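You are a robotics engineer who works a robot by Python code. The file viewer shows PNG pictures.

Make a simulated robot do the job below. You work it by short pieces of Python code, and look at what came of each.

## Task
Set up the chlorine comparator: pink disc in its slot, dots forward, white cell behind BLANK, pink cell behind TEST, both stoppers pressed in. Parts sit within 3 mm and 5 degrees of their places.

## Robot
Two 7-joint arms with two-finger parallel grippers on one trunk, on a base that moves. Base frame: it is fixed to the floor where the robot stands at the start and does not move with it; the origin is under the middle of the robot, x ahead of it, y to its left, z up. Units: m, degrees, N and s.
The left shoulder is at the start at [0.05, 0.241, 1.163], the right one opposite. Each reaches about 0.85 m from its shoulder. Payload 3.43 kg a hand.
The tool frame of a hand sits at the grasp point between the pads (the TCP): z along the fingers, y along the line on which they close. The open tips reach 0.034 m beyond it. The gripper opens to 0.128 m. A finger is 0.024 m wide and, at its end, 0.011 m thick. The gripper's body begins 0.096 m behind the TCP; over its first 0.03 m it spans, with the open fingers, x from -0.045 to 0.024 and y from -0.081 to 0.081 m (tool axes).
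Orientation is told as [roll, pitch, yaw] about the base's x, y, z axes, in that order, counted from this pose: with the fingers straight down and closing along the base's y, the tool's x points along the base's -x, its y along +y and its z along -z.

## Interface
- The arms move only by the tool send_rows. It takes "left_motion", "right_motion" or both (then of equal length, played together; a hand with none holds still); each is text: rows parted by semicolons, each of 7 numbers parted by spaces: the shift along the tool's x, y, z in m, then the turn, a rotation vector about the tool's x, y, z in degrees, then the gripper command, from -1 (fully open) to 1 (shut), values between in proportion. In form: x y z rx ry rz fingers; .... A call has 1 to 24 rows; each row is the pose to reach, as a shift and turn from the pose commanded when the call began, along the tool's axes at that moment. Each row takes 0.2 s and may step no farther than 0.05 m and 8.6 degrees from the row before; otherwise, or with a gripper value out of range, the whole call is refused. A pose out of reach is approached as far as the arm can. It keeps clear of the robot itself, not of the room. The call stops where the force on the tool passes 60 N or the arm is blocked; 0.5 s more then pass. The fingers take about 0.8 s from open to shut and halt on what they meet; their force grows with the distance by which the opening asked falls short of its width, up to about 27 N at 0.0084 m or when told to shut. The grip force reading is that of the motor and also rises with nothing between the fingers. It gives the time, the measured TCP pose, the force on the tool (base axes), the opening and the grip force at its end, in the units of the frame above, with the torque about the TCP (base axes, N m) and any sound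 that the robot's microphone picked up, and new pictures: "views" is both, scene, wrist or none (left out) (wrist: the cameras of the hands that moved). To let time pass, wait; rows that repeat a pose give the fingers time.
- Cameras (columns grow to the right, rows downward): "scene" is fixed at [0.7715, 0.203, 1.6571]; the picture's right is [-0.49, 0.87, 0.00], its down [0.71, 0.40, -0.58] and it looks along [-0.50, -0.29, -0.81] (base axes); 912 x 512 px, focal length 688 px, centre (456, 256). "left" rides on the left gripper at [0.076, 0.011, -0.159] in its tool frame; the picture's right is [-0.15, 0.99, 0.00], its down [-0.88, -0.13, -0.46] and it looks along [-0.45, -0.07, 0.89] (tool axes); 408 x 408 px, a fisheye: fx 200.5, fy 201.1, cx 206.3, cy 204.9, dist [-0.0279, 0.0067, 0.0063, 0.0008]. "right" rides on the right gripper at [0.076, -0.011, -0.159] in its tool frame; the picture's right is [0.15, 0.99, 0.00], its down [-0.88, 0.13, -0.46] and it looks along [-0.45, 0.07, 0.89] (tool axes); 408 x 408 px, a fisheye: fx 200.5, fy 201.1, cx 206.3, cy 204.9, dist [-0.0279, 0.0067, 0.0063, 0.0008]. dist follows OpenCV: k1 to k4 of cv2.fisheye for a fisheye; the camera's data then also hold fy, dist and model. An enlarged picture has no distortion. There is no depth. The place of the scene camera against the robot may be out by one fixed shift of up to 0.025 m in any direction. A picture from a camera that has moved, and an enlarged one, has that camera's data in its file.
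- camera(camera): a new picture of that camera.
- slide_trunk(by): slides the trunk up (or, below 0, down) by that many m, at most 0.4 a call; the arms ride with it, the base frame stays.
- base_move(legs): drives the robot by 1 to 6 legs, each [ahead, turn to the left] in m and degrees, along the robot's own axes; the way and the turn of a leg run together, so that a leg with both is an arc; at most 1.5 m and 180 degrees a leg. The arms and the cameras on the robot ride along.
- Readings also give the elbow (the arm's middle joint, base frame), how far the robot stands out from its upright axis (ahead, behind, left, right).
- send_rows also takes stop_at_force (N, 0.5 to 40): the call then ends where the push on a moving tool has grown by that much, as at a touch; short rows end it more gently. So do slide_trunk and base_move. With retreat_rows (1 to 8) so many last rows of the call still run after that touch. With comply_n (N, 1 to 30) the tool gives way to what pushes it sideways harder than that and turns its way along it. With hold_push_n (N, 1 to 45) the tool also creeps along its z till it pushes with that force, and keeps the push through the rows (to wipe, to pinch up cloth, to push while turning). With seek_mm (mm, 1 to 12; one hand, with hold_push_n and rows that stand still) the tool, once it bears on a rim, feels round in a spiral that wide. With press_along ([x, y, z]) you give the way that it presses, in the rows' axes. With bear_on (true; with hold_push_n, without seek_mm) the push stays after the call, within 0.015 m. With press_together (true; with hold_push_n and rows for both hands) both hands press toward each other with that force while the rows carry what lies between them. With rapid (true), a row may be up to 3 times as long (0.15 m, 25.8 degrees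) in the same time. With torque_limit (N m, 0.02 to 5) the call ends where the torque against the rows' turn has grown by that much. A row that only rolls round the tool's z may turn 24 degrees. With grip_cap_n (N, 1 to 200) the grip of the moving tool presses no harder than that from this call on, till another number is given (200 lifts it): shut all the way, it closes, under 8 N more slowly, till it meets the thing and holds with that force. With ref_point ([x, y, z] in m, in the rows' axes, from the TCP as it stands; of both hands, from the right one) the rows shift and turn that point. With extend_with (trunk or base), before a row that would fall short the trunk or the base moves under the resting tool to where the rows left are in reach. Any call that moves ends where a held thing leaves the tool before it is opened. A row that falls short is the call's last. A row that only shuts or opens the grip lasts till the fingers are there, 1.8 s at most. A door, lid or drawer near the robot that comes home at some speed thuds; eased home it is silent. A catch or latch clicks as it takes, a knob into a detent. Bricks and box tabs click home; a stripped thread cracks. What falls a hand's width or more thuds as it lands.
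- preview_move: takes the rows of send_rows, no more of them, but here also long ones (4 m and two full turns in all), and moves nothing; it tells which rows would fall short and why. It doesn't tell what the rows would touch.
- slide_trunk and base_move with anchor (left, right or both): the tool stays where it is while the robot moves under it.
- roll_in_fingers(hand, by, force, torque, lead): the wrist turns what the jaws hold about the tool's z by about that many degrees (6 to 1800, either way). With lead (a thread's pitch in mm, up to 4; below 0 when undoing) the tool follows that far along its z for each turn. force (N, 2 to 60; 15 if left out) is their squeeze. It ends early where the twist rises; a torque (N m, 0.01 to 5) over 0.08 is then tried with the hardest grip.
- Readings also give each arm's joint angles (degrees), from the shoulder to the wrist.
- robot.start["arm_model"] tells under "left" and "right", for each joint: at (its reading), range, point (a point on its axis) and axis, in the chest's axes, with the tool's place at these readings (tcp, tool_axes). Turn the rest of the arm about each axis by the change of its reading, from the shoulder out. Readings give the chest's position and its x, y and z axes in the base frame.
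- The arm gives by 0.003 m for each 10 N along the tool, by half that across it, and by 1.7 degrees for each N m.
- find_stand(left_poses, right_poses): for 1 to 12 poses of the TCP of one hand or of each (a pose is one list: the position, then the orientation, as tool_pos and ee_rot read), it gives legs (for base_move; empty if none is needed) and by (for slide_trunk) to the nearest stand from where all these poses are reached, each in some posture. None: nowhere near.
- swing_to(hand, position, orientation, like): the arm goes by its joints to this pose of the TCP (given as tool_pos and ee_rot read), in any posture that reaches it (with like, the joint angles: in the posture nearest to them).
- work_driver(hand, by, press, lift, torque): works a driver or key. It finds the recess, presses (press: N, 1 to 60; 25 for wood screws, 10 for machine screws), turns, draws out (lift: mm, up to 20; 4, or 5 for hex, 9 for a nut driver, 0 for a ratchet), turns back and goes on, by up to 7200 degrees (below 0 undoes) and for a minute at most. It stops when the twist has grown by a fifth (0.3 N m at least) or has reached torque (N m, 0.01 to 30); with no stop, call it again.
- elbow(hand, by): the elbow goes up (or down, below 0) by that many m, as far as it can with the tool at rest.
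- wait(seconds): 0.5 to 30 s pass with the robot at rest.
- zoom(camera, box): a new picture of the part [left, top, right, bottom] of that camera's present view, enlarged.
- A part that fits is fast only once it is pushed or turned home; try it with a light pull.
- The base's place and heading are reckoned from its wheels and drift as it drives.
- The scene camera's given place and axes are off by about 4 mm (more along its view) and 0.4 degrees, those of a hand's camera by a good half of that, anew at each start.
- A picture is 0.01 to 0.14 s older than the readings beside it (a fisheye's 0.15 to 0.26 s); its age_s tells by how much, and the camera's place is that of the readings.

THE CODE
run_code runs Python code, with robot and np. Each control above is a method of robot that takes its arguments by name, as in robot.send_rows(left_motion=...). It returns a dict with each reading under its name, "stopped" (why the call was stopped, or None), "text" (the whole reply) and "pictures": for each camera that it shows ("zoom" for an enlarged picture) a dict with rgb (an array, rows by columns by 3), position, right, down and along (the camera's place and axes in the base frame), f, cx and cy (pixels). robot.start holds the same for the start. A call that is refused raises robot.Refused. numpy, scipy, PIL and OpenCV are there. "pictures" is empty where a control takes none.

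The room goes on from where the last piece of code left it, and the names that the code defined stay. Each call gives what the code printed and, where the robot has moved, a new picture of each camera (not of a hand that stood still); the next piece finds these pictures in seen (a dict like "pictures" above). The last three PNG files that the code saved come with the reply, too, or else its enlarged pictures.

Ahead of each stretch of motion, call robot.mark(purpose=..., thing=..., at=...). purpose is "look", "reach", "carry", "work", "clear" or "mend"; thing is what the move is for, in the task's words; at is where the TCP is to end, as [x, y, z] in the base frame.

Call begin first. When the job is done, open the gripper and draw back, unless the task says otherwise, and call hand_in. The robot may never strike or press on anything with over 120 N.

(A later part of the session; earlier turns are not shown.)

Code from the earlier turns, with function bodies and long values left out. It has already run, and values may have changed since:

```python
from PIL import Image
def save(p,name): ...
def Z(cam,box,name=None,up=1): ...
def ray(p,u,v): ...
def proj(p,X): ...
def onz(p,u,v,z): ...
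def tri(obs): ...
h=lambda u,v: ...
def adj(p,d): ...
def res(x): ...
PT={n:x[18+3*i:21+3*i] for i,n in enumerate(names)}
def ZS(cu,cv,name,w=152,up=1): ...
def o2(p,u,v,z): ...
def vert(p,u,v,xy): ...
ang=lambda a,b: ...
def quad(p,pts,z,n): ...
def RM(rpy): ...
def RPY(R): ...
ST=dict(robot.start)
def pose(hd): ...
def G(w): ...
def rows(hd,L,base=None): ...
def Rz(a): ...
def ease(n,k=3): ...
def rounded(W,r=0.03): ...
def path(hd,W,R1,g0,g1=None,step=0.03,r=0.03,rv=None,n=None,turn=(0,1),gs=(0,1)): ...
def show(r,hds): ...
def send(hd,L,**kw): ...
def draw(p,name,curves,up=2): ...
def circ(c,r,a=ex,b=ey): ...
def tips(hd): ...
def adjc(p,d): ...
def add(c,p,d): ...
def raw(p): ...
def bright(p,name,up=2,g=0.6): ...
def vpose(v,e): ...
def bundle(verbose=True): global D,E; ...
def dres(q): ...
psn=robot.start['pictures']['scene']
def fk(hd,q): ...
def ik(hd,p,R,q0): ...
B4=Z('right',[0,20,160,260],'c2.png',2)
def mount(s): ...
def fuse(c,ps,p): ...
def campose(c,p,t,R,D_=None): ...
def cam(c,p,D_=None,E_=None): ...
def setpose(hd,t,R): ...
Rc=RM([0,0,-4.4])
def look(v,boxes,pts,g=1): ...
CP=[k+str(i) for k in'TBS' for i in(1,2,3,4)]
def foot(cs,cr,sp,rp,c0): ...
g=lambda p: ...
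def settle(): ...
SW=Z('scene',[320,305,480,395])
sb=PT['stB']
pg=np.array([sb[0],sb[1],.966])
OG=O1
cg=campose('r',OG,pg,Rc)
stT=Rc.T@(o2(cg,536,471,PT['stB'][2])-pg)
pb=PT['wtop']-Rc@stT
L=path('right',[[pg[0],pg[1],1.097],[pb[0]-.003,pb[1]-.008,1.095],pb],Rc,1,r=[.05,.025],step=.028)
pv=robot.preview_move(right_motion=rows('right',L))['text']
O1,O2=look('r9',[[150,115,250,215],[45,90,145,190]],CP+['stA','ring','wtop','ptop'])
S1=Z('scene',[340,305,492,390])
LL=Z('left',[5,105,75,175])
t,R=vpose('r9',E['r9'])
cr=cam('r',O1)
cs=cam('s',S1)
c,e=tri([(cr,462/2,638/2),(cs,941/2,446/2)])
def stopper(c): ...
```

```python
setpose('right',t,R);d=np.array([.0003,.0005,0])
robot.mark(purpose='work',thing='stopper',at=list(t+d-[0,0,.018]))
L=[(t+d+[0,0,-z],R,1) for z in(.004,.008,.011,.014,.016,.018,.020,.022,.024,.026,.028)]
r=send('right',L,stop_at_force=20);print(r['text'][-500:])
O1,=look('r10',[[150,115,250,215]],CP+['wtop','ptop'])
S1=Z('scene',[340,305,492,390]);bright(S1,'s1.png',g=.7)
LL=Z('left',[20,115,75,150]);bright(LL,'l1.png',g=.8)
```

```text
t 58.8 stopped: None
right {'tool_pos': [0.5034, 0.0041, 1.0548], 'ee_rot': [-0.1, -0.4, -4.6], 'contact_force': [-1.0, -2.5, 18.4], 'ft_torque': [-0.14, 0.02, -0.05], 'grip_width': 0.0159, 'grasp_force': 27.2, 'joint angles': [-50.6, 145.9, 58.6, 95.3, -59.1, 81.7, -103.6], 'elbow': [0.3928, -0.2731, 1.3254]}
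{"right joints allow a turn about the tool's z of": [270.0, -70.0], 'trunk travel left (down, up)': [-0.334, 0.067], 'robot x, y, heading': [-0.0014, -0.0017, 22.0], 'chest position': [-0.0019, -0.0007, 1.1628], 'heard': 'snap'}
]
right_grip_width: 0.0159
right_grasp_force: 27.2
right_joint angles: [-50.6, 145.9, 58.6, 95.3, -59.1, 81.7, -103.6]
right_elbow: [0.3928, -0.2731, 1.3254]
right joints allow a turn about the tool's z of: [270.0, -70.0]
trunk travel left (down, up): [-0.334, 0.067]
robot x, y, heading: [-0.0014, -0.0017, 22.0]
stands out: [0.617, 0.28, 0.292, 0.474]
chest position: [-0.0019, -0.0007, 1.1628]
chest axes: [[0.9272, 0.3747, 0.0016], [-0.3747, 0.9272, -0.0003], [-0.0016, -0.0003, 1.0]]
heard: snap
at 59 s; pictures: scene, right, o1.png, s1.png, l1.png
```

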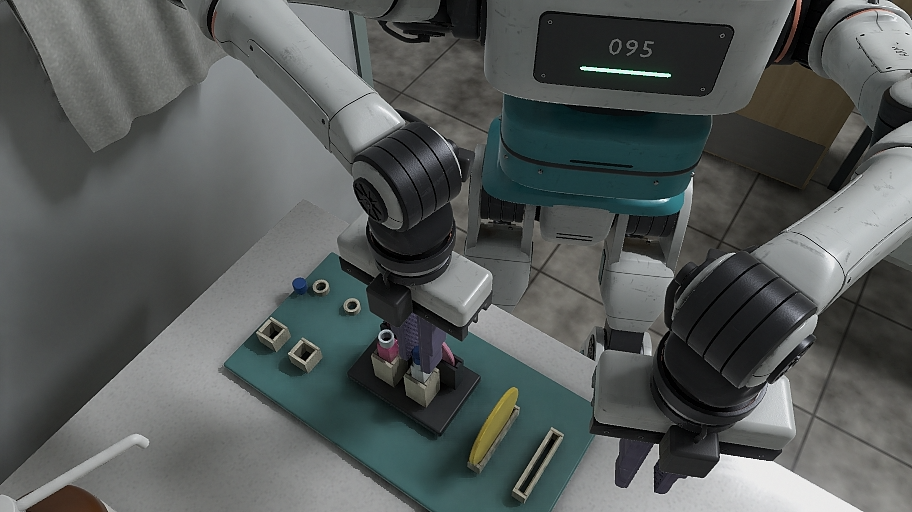

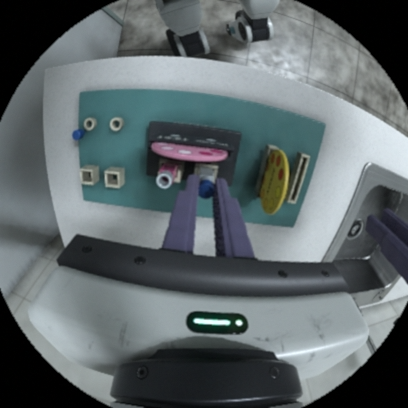

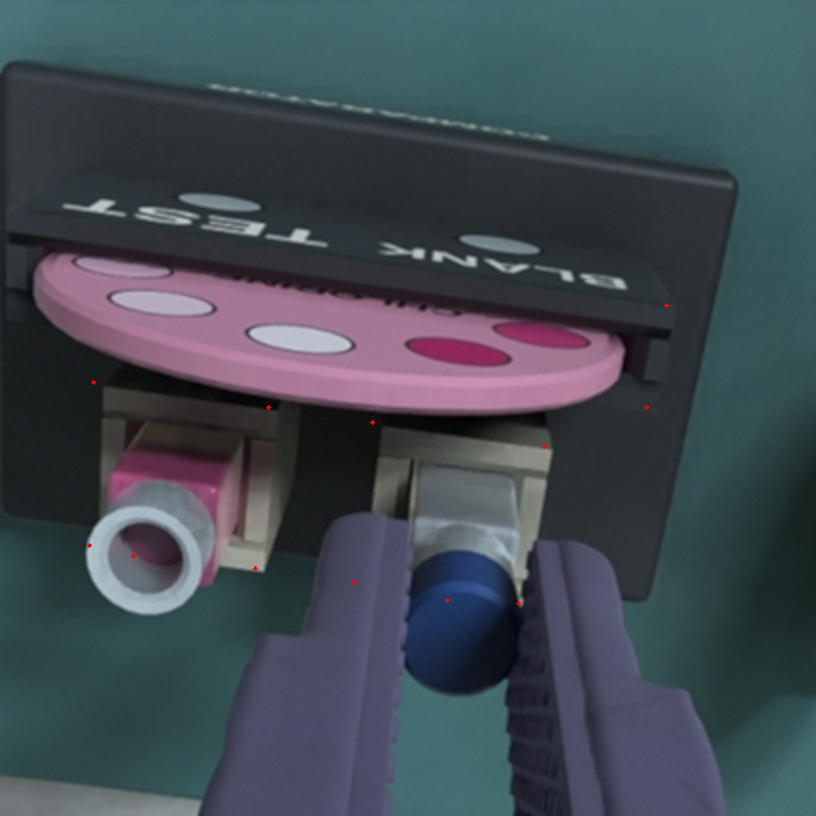

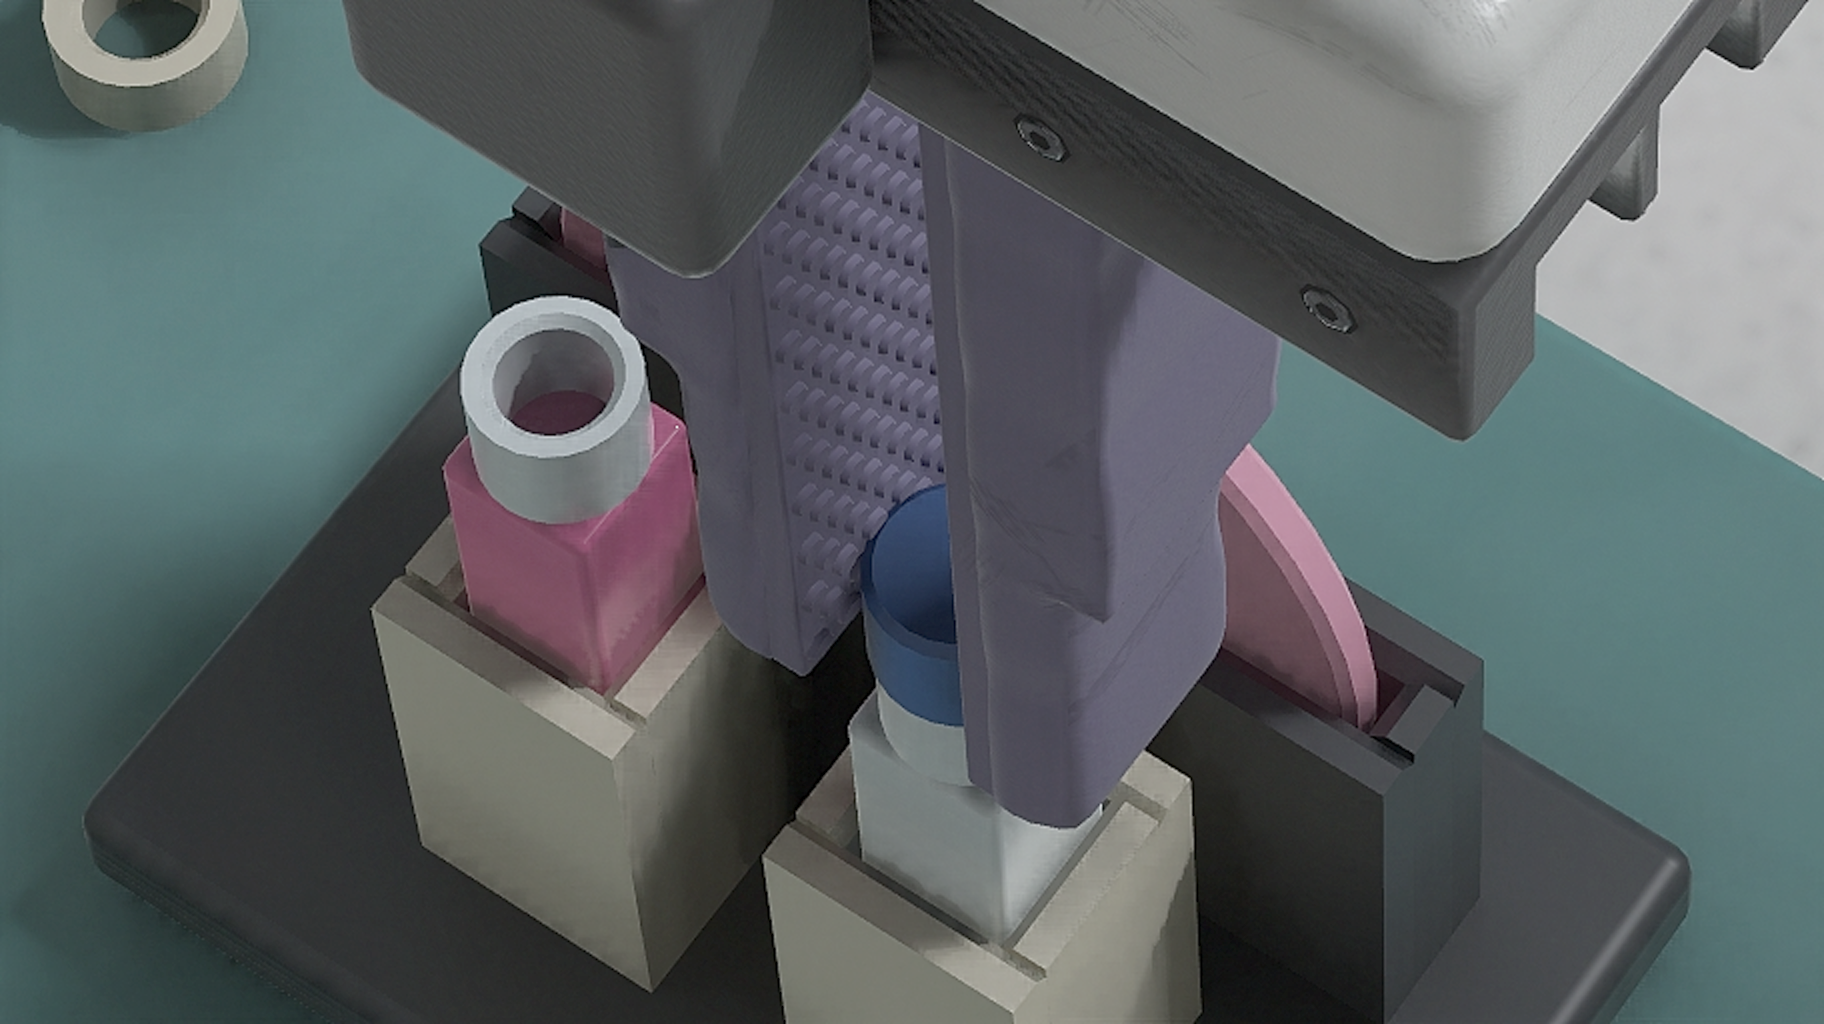

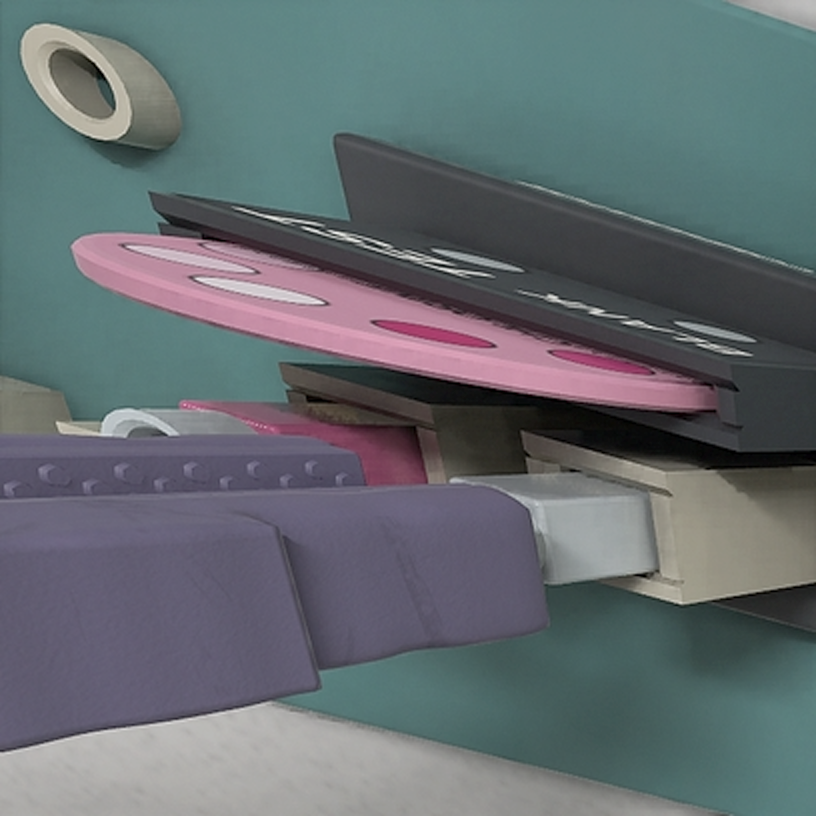

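```python
tc=t+d-[0,0,.028];setpose('right',tc,R)
r=send('right',[(tc+[0,0,z],R,1) for z in(.005,.009,.0125)])
S2=Z('scene',[340,305,492,390])
Image.fromarray((255*(np.concatenate([S1['rgb'][150:,330:680],S2['rgb'][150:,330:680]],1)/255.)**.7).astype(np.uint8)).resize((1400,724),Image.BICUBIC).save('s1.png')
```

```text
t 59.9 stopped: None
right {'tool_pos': [0.5025, 0.0032, 1.0567], 'ee_rot': [-0.3, -0.1, -4.6], 'contact_force': [0.2, -0.3, 0.3], 'ft_torque': [-0.02, 0.0, -0.01], 'grip_width': 0.0159, 'grasp_force': 26.9, 'joint angles': [-50.1, 145.9, 58.5, 95.2, -58.5, 82.1, -103.8], 'elbow': [0.3937, -0.2714, 1.3263]}
{"right joints allow a turn about the tool's z of": [270.0, -70.0], 'trunk travel left (down, up)': [-0.334, 0.067], 'robot x, y, heading': [-0.0014, -0.0017, 22.0], 'chest position': [0.0007, 0.0001, 1.1626]}
at 60 s; pictures: scene, s1.png
```

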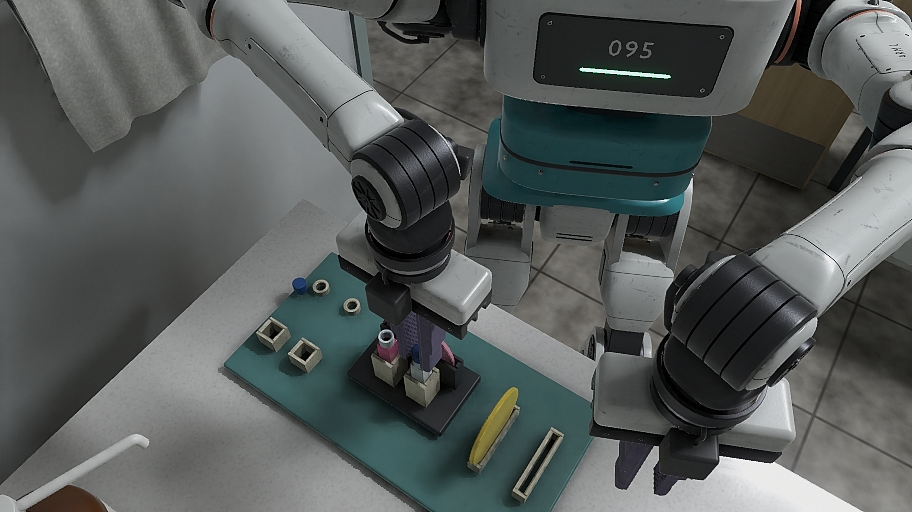

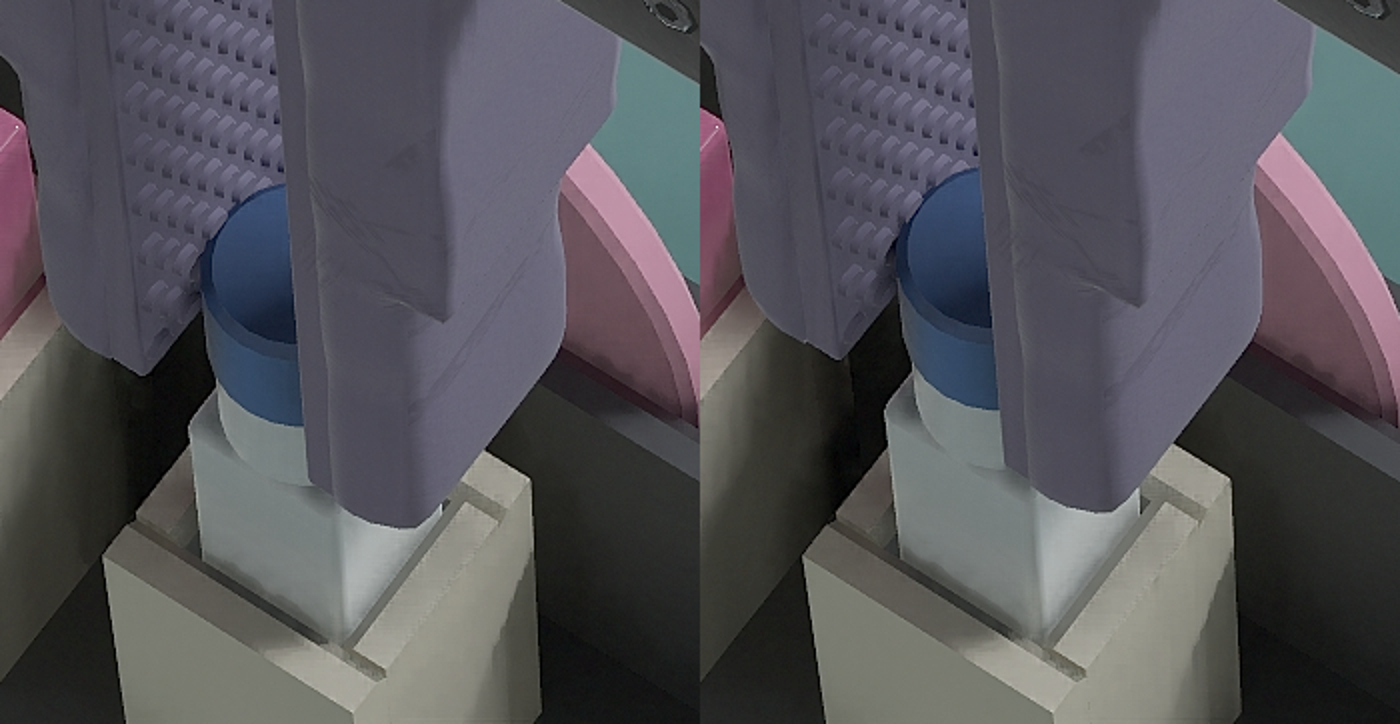

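```python
B4['view']='r1'
print('cloth',tri([(cam('s',psn),94,152),(cam('r',B4),88/2,461/2)]))
ch=np.array([.0005,0,1.163]);toR=lambda p:Rz(-22)@(np.array(p)-ch);toW=lambda p:ch+Rz(22)@p
q0,e=ik('right',toR([.503,.002,1.10]),Rz(-22)@Rc,np.array(ST['right_joint angles']));print(q0,e)
sa=PT['stA']
for seed in([-45,102,49,123,-81,88,-113],[-35,115,35,115,-65,85,-118],[-25,122,35,113,-55,85,-122],[-15,128,30,113,-50,85,-125]):
    q1,e=ik('right',toR([sa[0],sa[1],1.07]),Rz(-22)@Rc,np.array(seed,float));print(q1.round(0),toW(fk('right',q1)[2][3]))
    print('  path',[toW(fk('right',q0+(q1-q0)*s)[0]).round(3).tolist() for s in(.2,.4,.6,.8)])
    q=q1
    for z in(1.04,1.01,.99,.966): q,e=ik('right',toR([sa[0],sa[1],z]),Rz(-22)@Rc,q)
    print('  low',q.round(0),toW(fk('right',q)[2][3]))
```

```text
cloth (array([ 0.4465, -0.5389,  0.9944]), [np.float64(0.0), np.float64(0.0)])
[ -47.0421  146.4955   60.5841   91.4541  -55.4011   87.3562 -105.7939] 0.00010289446210688433
[ -34.  104.   56.  118.  -69.  103. -113.] [ 0.3052 -0.4564  1.2335]
  path [[0.504, -0.05, 1.102], [0.498, -0.098, 1.1], [0.488, -0.141, 1.094], [0.473, -0.177, 1.083]]
  low [ -44.  100.   49.  124.  -82.   90. -112.] [ 0.3024 -0.4651  1.2016]
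[ -20.  108.   39.  118.  -66.   98. -115.] [ 0.2939 -0.4554  1.2587]
  path [[0.508, -0.057, 1.106], [0.504, -0.109, 1.106], [0.493, -0.152, 1.099], [0.476, -0.185, 1.087]]
  low [ -30.  103.   32.  124.  -80.   85. -113.] [ 0.2997 -0.4625  1.224 ]
[ -11.  113.   27.  118.  -63.   92. -118.] [ 0.2818 -0.4508  1.2859]
  path [[0.511, -0.058, 1.108], [0.507, -0.112, 1.108], [0.496, -0.156, 1.102], [0.478, -0.188, 1.088]]
  low [ -20.  108.   20.  124.  -77.   80. -114.] [ 0.2963 -0.4564  1.2519]
[  -6.  118.   19.  118.  -60.   87. -120.] [ 0.2706 -0.4433  1.3108]
  path [[0.511, -0.057, 1.107], [0.509, -0.11, 1.108], [0.497, -0.155, 1.102], [0.479, -0.187, 1.089]]
  low [ -16.  113.   13.  124.  -74.   74. -116.] [ 0.2929 -0.447   1.2797]
at 60 s; pictures: none, as the robot has not moved
```

```python
for seed in([-5,130,10,118,-50,78,-125],[-3,136,5,118,-45,74,-128],[-3,140,5,118,-40,70,-130]):
    q1,e=ik('right',toR([sa[0],sa[1],1.06]),Rz(-22)@Rc,np.array(seed,float));q=q1
    for z in(1.04,1.01,.99,.966): q,e=ik('right',toR([sa[0],sa[1],z]),Rz(-22)@Rc,q)
    el=toW(fk('right',q)[2][3]);print(q1.round(0),el)
    if el[1]>-.425:break
pp=np.array([toW(fk('right',q0+(q1-q0)*s)[0]) for s in(.1,.2,.4,.6,.8)]);print(pp);assert pp[:3,2].min()>1.095
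tc2=tc+[0,0,.0125];setpose('right',tc2,R);t0=tc2-[0,0,.0032]
r=send('right',[(t0,R,1)]);setpose('right',t0,R)
robot.mark(purpose='clear',thing='stopper',at=[t0[0],t0[1]-.002,1.095])
r=send('right',[(t0,R,G(.03))]+path('right',[t0+[0,0,.02],[t0[0],t0[1]-.004,1.095]],R,G(.03),step=.02))
assert not r['stopped']
robot.mark(purpose='reach',thing='stopper',at=[sa[0],sa[1],.966])
r=robot.swing_to(hand='right',position=[float(sa[0]),float(sa[1]),1.06],orientation=[0,0,-4.4],like=[float(v) for v in q1])
ST.update({k:v for k,v in r.items() if k!='pictures'});show(r,['right'])
S1=Z('scene',[340,305,492,390]);bright(S1,'s1.png',g=.7)
```

```text
[  -2.  128.    7.  119.  -54.   76. -126.] [ 0.2864 -0.4171  1.3338]
[[ 0.5078 -0.0242  1.1012]
 [ 0.5104 -0.0505  1.1017]
 [ 0.509  -0.1014  1.0997]
 [ 0.4987 -0.1466  1.0922]
 [ 0.4804 -0.1827  1.0787]]
t 60.4 stopped: None
right {'tool_pos': [0.5029, 0.003, 1.0552], 'ee_rot': [-0.3, -0.2, -4.6], 'contact_force': [-0.4, -0.7, 1.7], 'ft_torque': [-0.01, 0.02, 0.02], 'grip_width': 0.0159, 'grasp_force': 27.2, 'joint angles': [-50.2, 145.9, 58.4, 95.4, -58.7, 81.8, -103.7], 'elbow': [0.3938, -0.2735, 1.3262]}
{"right joints allow a turn about the tool's z of": [270.0, -70.0], 'trunk travel left (down, up)': [-0.334, 0.067], 'robot x, y, heading': [-0.0014, -0.0017, 22.0], 'chest position': [0.0008, 0.0001, 1.1627]}
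t 61.9 stopped: None
right {'tool_pos': [0.505, -0.0017, 1.095], 'ee_rot': [-0.2, -0.2, -4.7], 'contact_force': [0.9, -0.7, -0.5], 'ft_torque': [0.0, 0.02, -0.01], 'grip_width': 0.0294, 'grasp_force': 0.0, 'joint angles': [-46.8, 146.1, 59.5, 92.1, -55.7, 86.7, -106.0], 'elbow': [0.3822, -0.2768, 1.3383]}
{"right joints allow a turn about the tool's z of": [270.0, -70.0], 'trunk travel left (down, up)': [-0.334, 0.067], 'robot x, y, heading': [-0.0014, -0.0017, 22.0], 'chest position': [0.0007, 0.0001, 1.1627]}
t 64.0 stopped: None
right {'tool_pos': [0.4556, -0.2073, 1.0605], 'ee_rot': [0.0, 0.1, -4.1], 'contact_force': [-0.2, 0.0, -0.3], 'ft_torque': [-0.06, 0.03, -0.02], 'grip_width': 0.0294, 'grasp_force': 0.0, 'joint angles': [-2.5, 126.2, 9.0, 118.7, -55.2, 77.9, -125.2], 'elbow': [0.2577, -0.4236, 1.3509]}
{'trunk travel left (down, up)': [-0.334, 0.067], 'robot x, y, heading': [-0.0014, -0.0017, 22.0], 'chest position': [0.0006, -0.0005, 1.164]}
at 64 s; pictures: scene, right, s1.png
```

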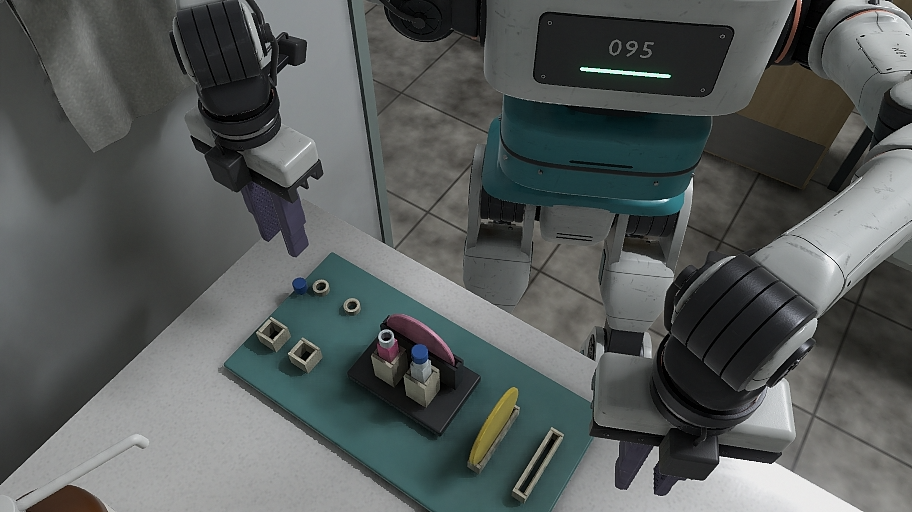

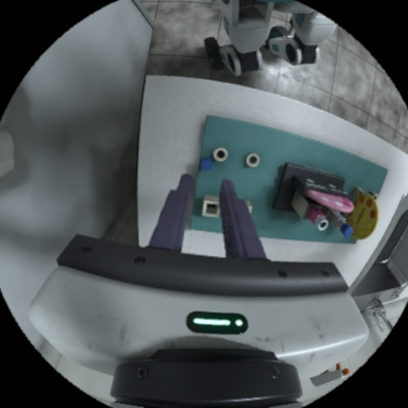

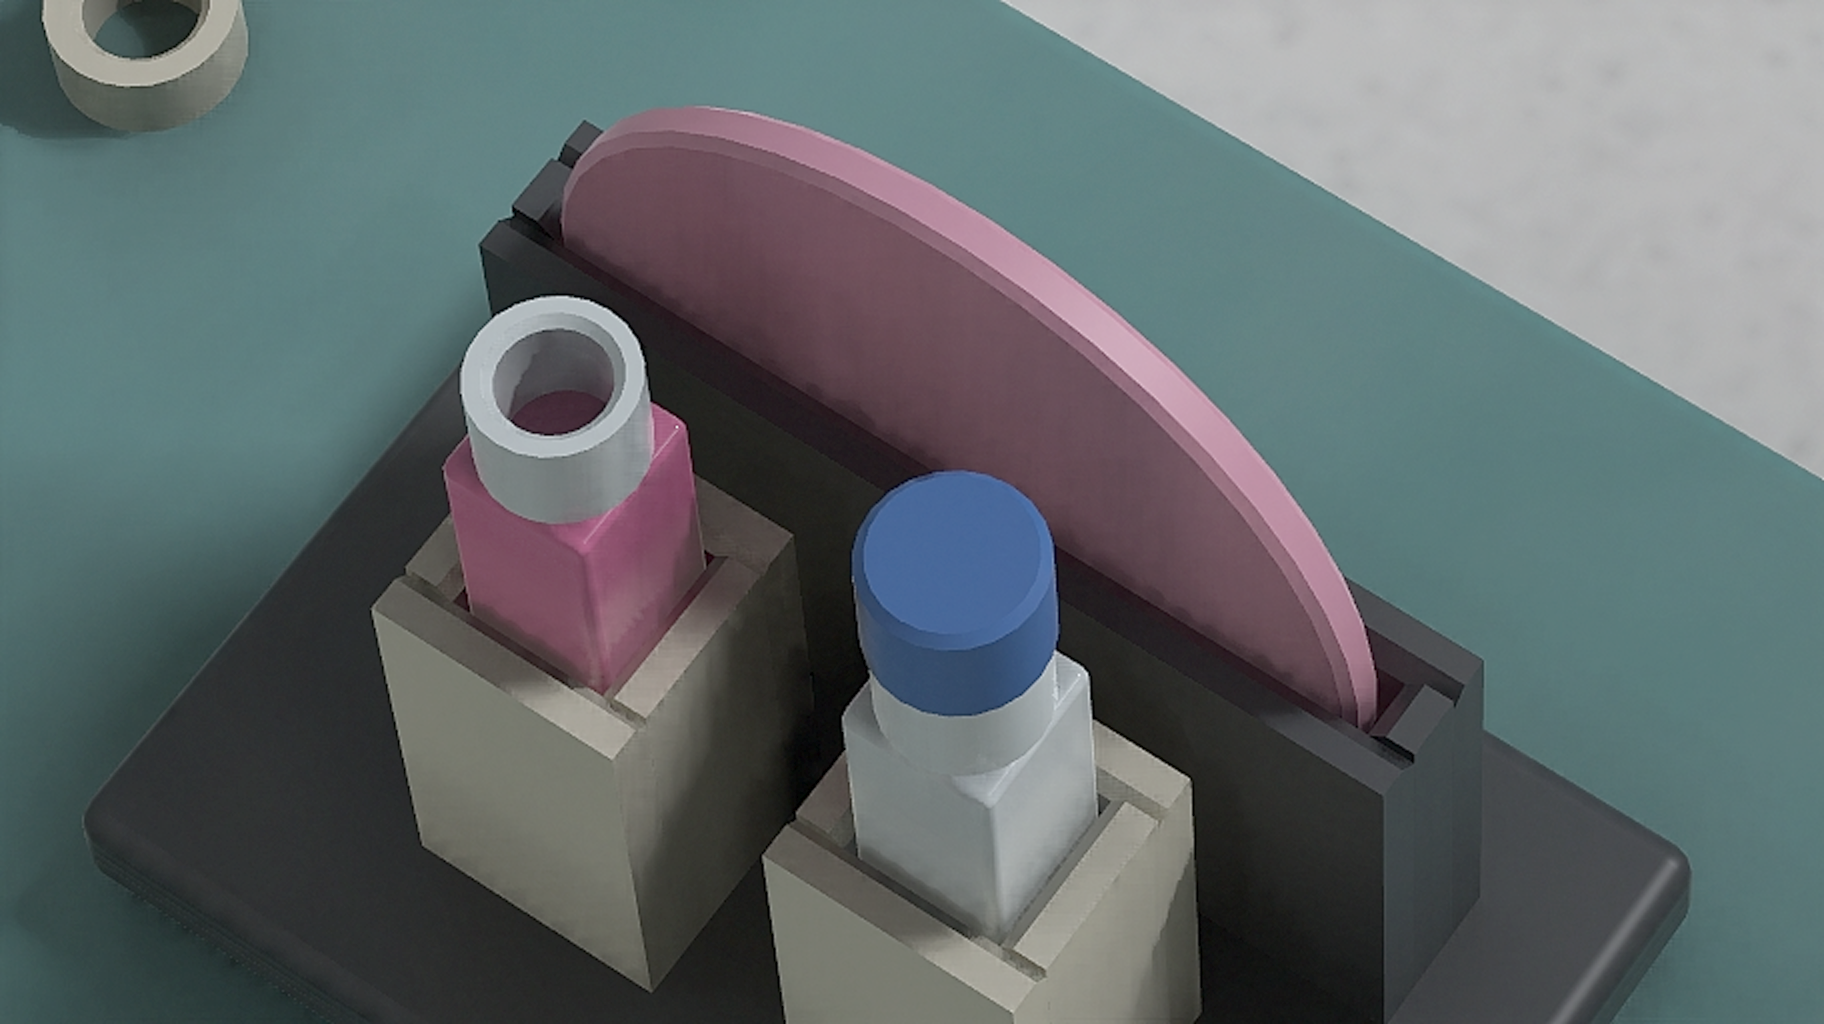

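```python
settle()
O1,O2=look('r11',[[170,125,270,225],[265,155,365,255]],CP+['stA','ring','ptop'])
```

```text
at 64 s; pictures: scene, o1.png, o2.png
```

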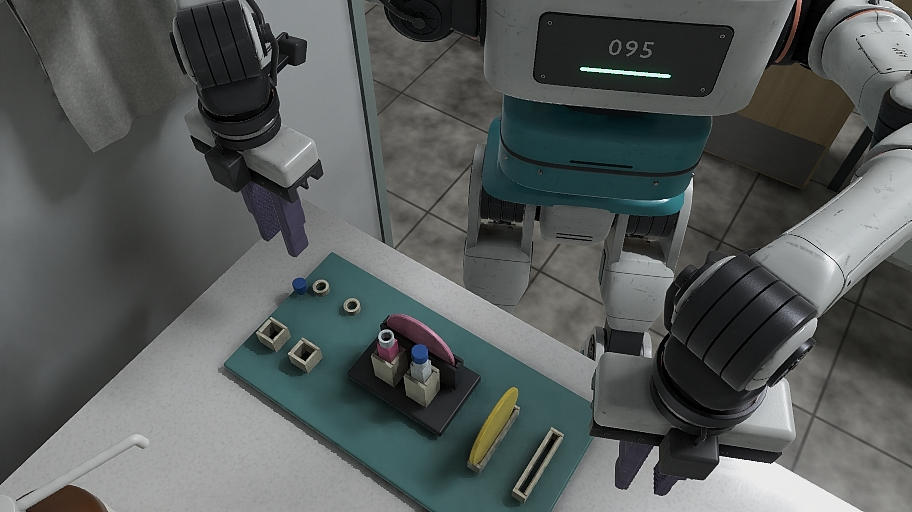

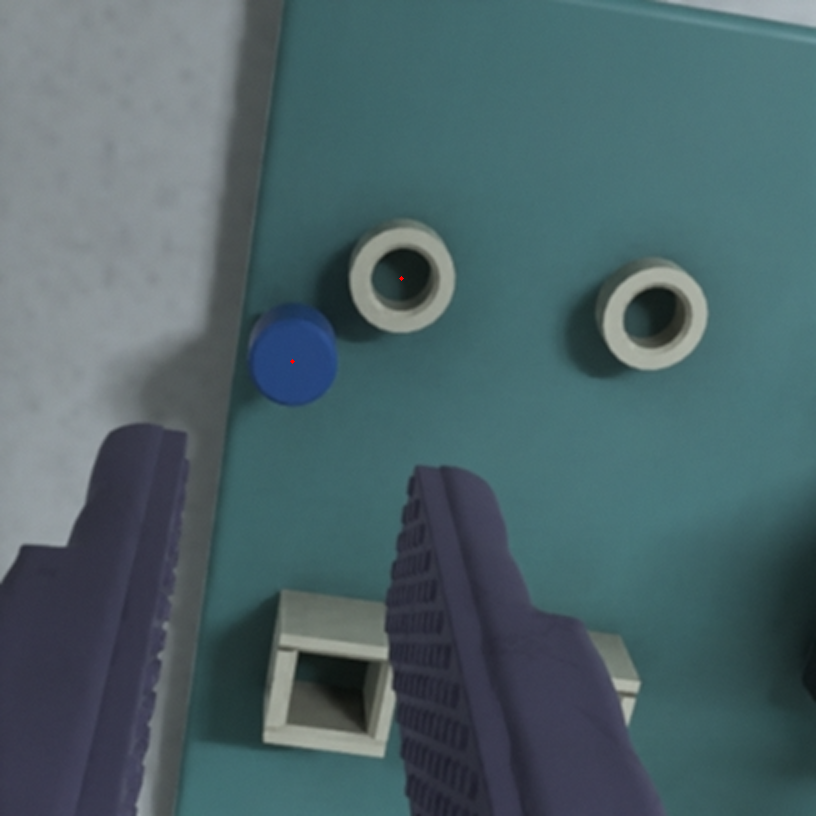

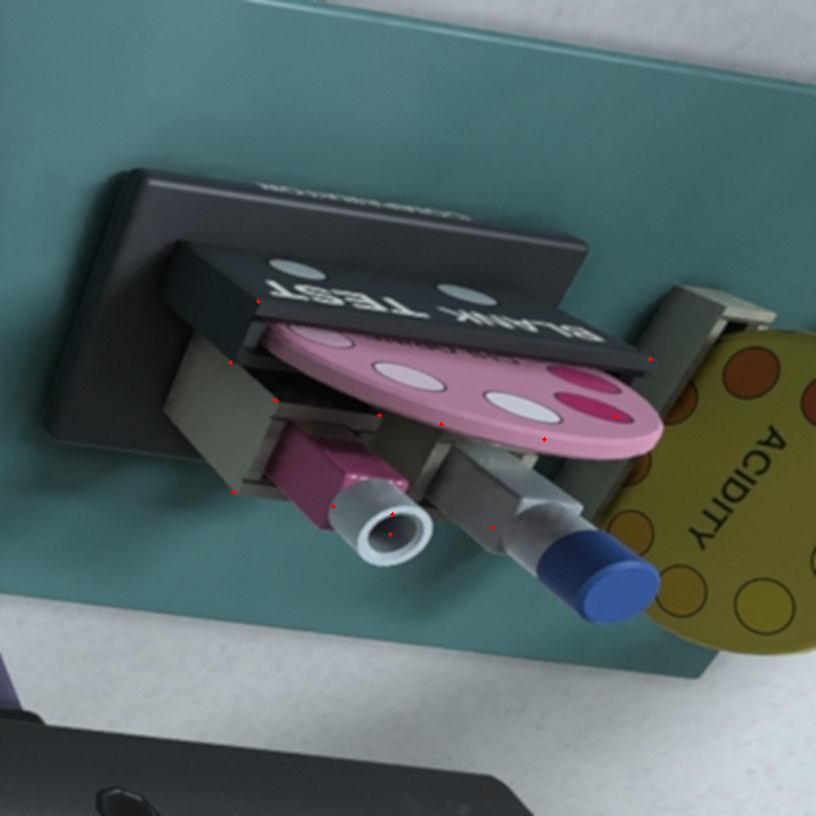

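```python
add('r',O1,{'stA':(293,363),'ring':(402,280)})
add('r',O2,{'S1':(261,301),'S4':(233,363),'T1':(278,401),'T4':(236,494),'S2':(654,358),'ptop':(394,535),'wst':(619,592)})
add('s',S1,{'wst':(954,556)})
bundle(False);print('white stopper top',PT['wst'])
t,R=vpose('r11',E['r11']);setpose('right',t,R)
sa=PT['stA'];pg=np.array([sa[0],sa[1]+.0003,.966])
L=path('right',[pg],Rc,G(.03),G(.025),step=.024);print(len(L))
r=send('right',L);settle()
O1,=look('r12',[[165,130,275,240]],['stA','ring'])
S1=Z('scene',[240,240,392,325]);bright(S1,'s1.png',g=.7,up=1)
```

```text
cost 73.21735948658454 max 3.6401379399670195
r11 [ 0.4554 -0.2068  1.0606] [-0.11  0.11 -4.37]
ring [ 0.4414 -0.1864  0.9294]
stA [ 0.4557 -0.2065  0.9416]
stB [ 0.4451 -0.1366  0.9422]
pink [ 0.5299 -0.1433  1.0045]
white [ 0.526  -0.1931  1.0044]
T [ 0.4996 -0.0426  0.9828] -4.26 [0.9827 0.983  0.9829 0.9827]
B [0.5029 0.0013 0.983 ] -3.86 [0.9828 0.9834 0.9833 0.9827]
S [ 0.4713 -0.0184  0.9828] -4.27 [0.983  0.9826 0.9828 0.9827]
white stopper top [0.5029 0.0011 1.0317]
7
t 66.3 stopped: None
right {'tool_pos': [0.4548, -0.2055, 0.9661], 'ee_rot': [0.2, -0.3, -4.3], 'contact_force': [0.1, -0.8, -0.6], 'ft_torque': [-0.01, 0.0, -0.02], 'grip_width': 0.0266, 'grasp_force': 0.1, 'joint angles': [-13.0, 123.2, 4.1, 124.2, -67.4, 63.9, -119.6], 'elbow': [0.2874, -0.4231, 1.3267]}
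{"right joints allow a turn about the tool's z of": [310.0, -50.0], 'trunk travel left (down, up)': [-0.334, 0.067], 'robot x, y, heading': [-0.0014, -0.0017, 22.0], 'chest position': [0.0005, -0.0006, 1.1644]}
at 67 s; pictures: scene, right, o1.png, s1.png
```

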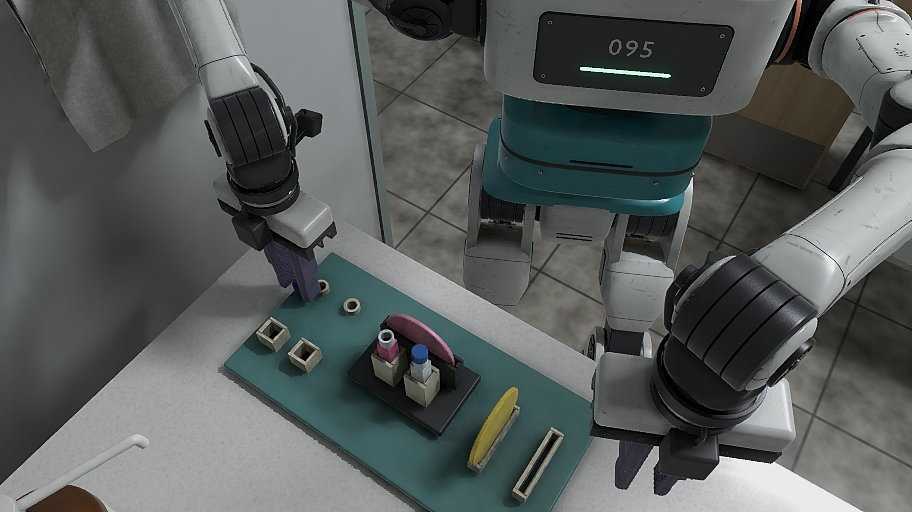

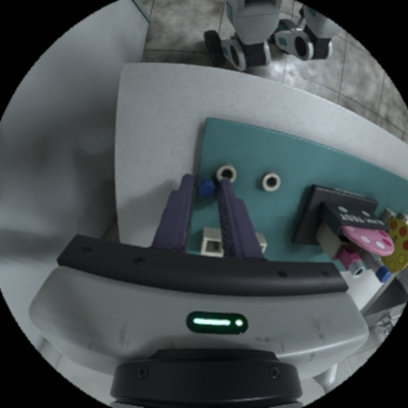

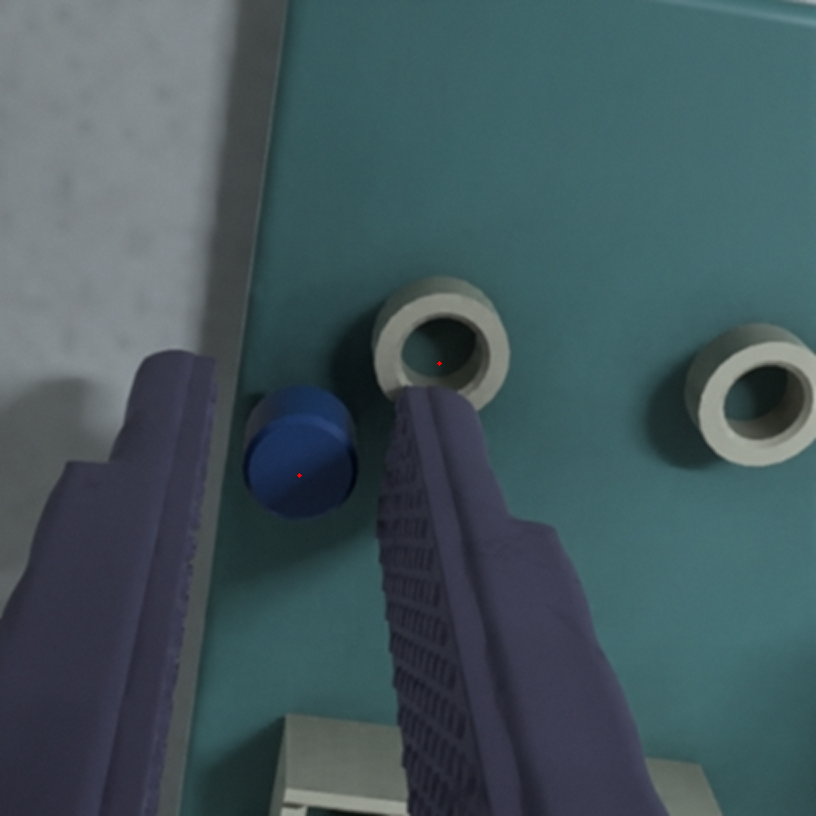

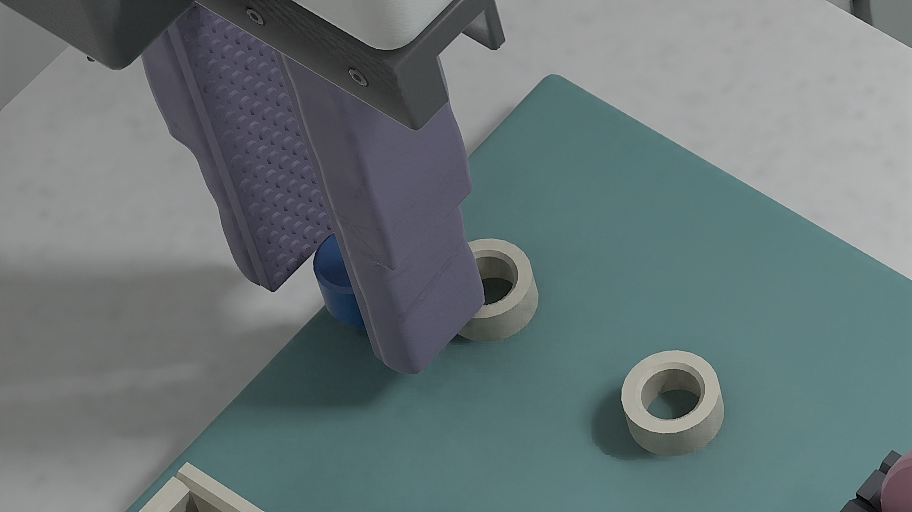

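```python
cg=campose('r',O1,pg,Rc);s2=Rc.T@(o2(cg,301,469,sa[2])-pg);print(s2,stT)
assert abs(s2[1]-stT[1])<.0007
setpose('right',pg,Rc)
pb=PT['ptop']-Rc@s2;pb[2]=1.073
L=path('right',[[pg[0],pg[1],1.085],[pb[0]+.002,pb[1]-.012,1.093],pb],Rc,1,r=[.07,.025],step=.028);print(len(L))
pv=robot.preview_move(right_motion=rows('right',L+[(pb-[0,0,.028],Rc,1)]))['text'];print(pv);assert 'every row' in pv
r=send('right',[(pg,Rc,1.)]);assert .0145<r['right_grip_width']<.0175
OG=Z('right',[165,130,275,240]);bright(OG,'og.png',g=.8)
setpose('right',pg,Rc)
robot.mark(purpose='carry',thing='stopper',at=[pb[0],pb[1],1.056])
r=send('right',L);settle()
O1,O2=look('r13',[[175,110,275,210],[55,80,155,180]],CP+['ring','wst','ptop'])
S1=Z('scene',[315,290,467,375]);bright(S1,'s1.png',g=.7)
```

```text
[ 0.0002 -0.0002  0.0244] [ 0.0002 -0.0002  0.0237]
13
every row is in reach
t 67.5 stopped: None
right {'tool_pos': [0.4548, -0.2055, 0.9662], 'ee_rot': [0.2, -0.3, -4.2], 'contact_force': [0.3, 0.3, 0.7], 'mean force': [-0.26, -0.18, 0.18], 'ft_torque': [-0.01, -0.01, -0.01], 'grip_width': 0.0151, 'grasp_force': 27.2, 'joint angles': [-12.9, 123.2, 4.1, 124.3, -67.4, 63.9, -119.6], 'elbow': [0.2874, -0.4231, 1.3267]}
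{"right joints allow a turn about the tool's z of": [310.0, -50.0], 'trunk travel left (down, up)': [-0.334, 0.067], 'robot x, y, heading': [-0.0014, -0.0017, 22.0], 'chest position': [0.0005, -0.0006, 1.1644]}
t 70.5 stopped: None
right {'tool_pos': [0.4999, -0.0409, 1.0727], 'ee_rot': [0.2, -0.3, -4.3], 'contact_force': [-0.4, -0.5, -1.3], 'ft_torque': [-0.02, -0.02, 0.01], 'grip_width': 0.0157, 'grasp_force': 27.0, 'joint angles': [-43.0, 139.8, 53.1, 99.8, -56.9, 82.6, -107.8], 'elbow': [0.3714, -0.3172, 1.3359]}
{"right joints allow a turn about the tool's z of": [280.0, -70.0], 'trunk travel left (down, up)': [-0.334, 0.067], 'robot x, y, heading': [-0.0014, -0.0017, 22.0], 'chest position': [0.0005, -0.0006, 1.164]}
at 71 s; pictures: scene, right, o1.png, o2.png, s1.png
```

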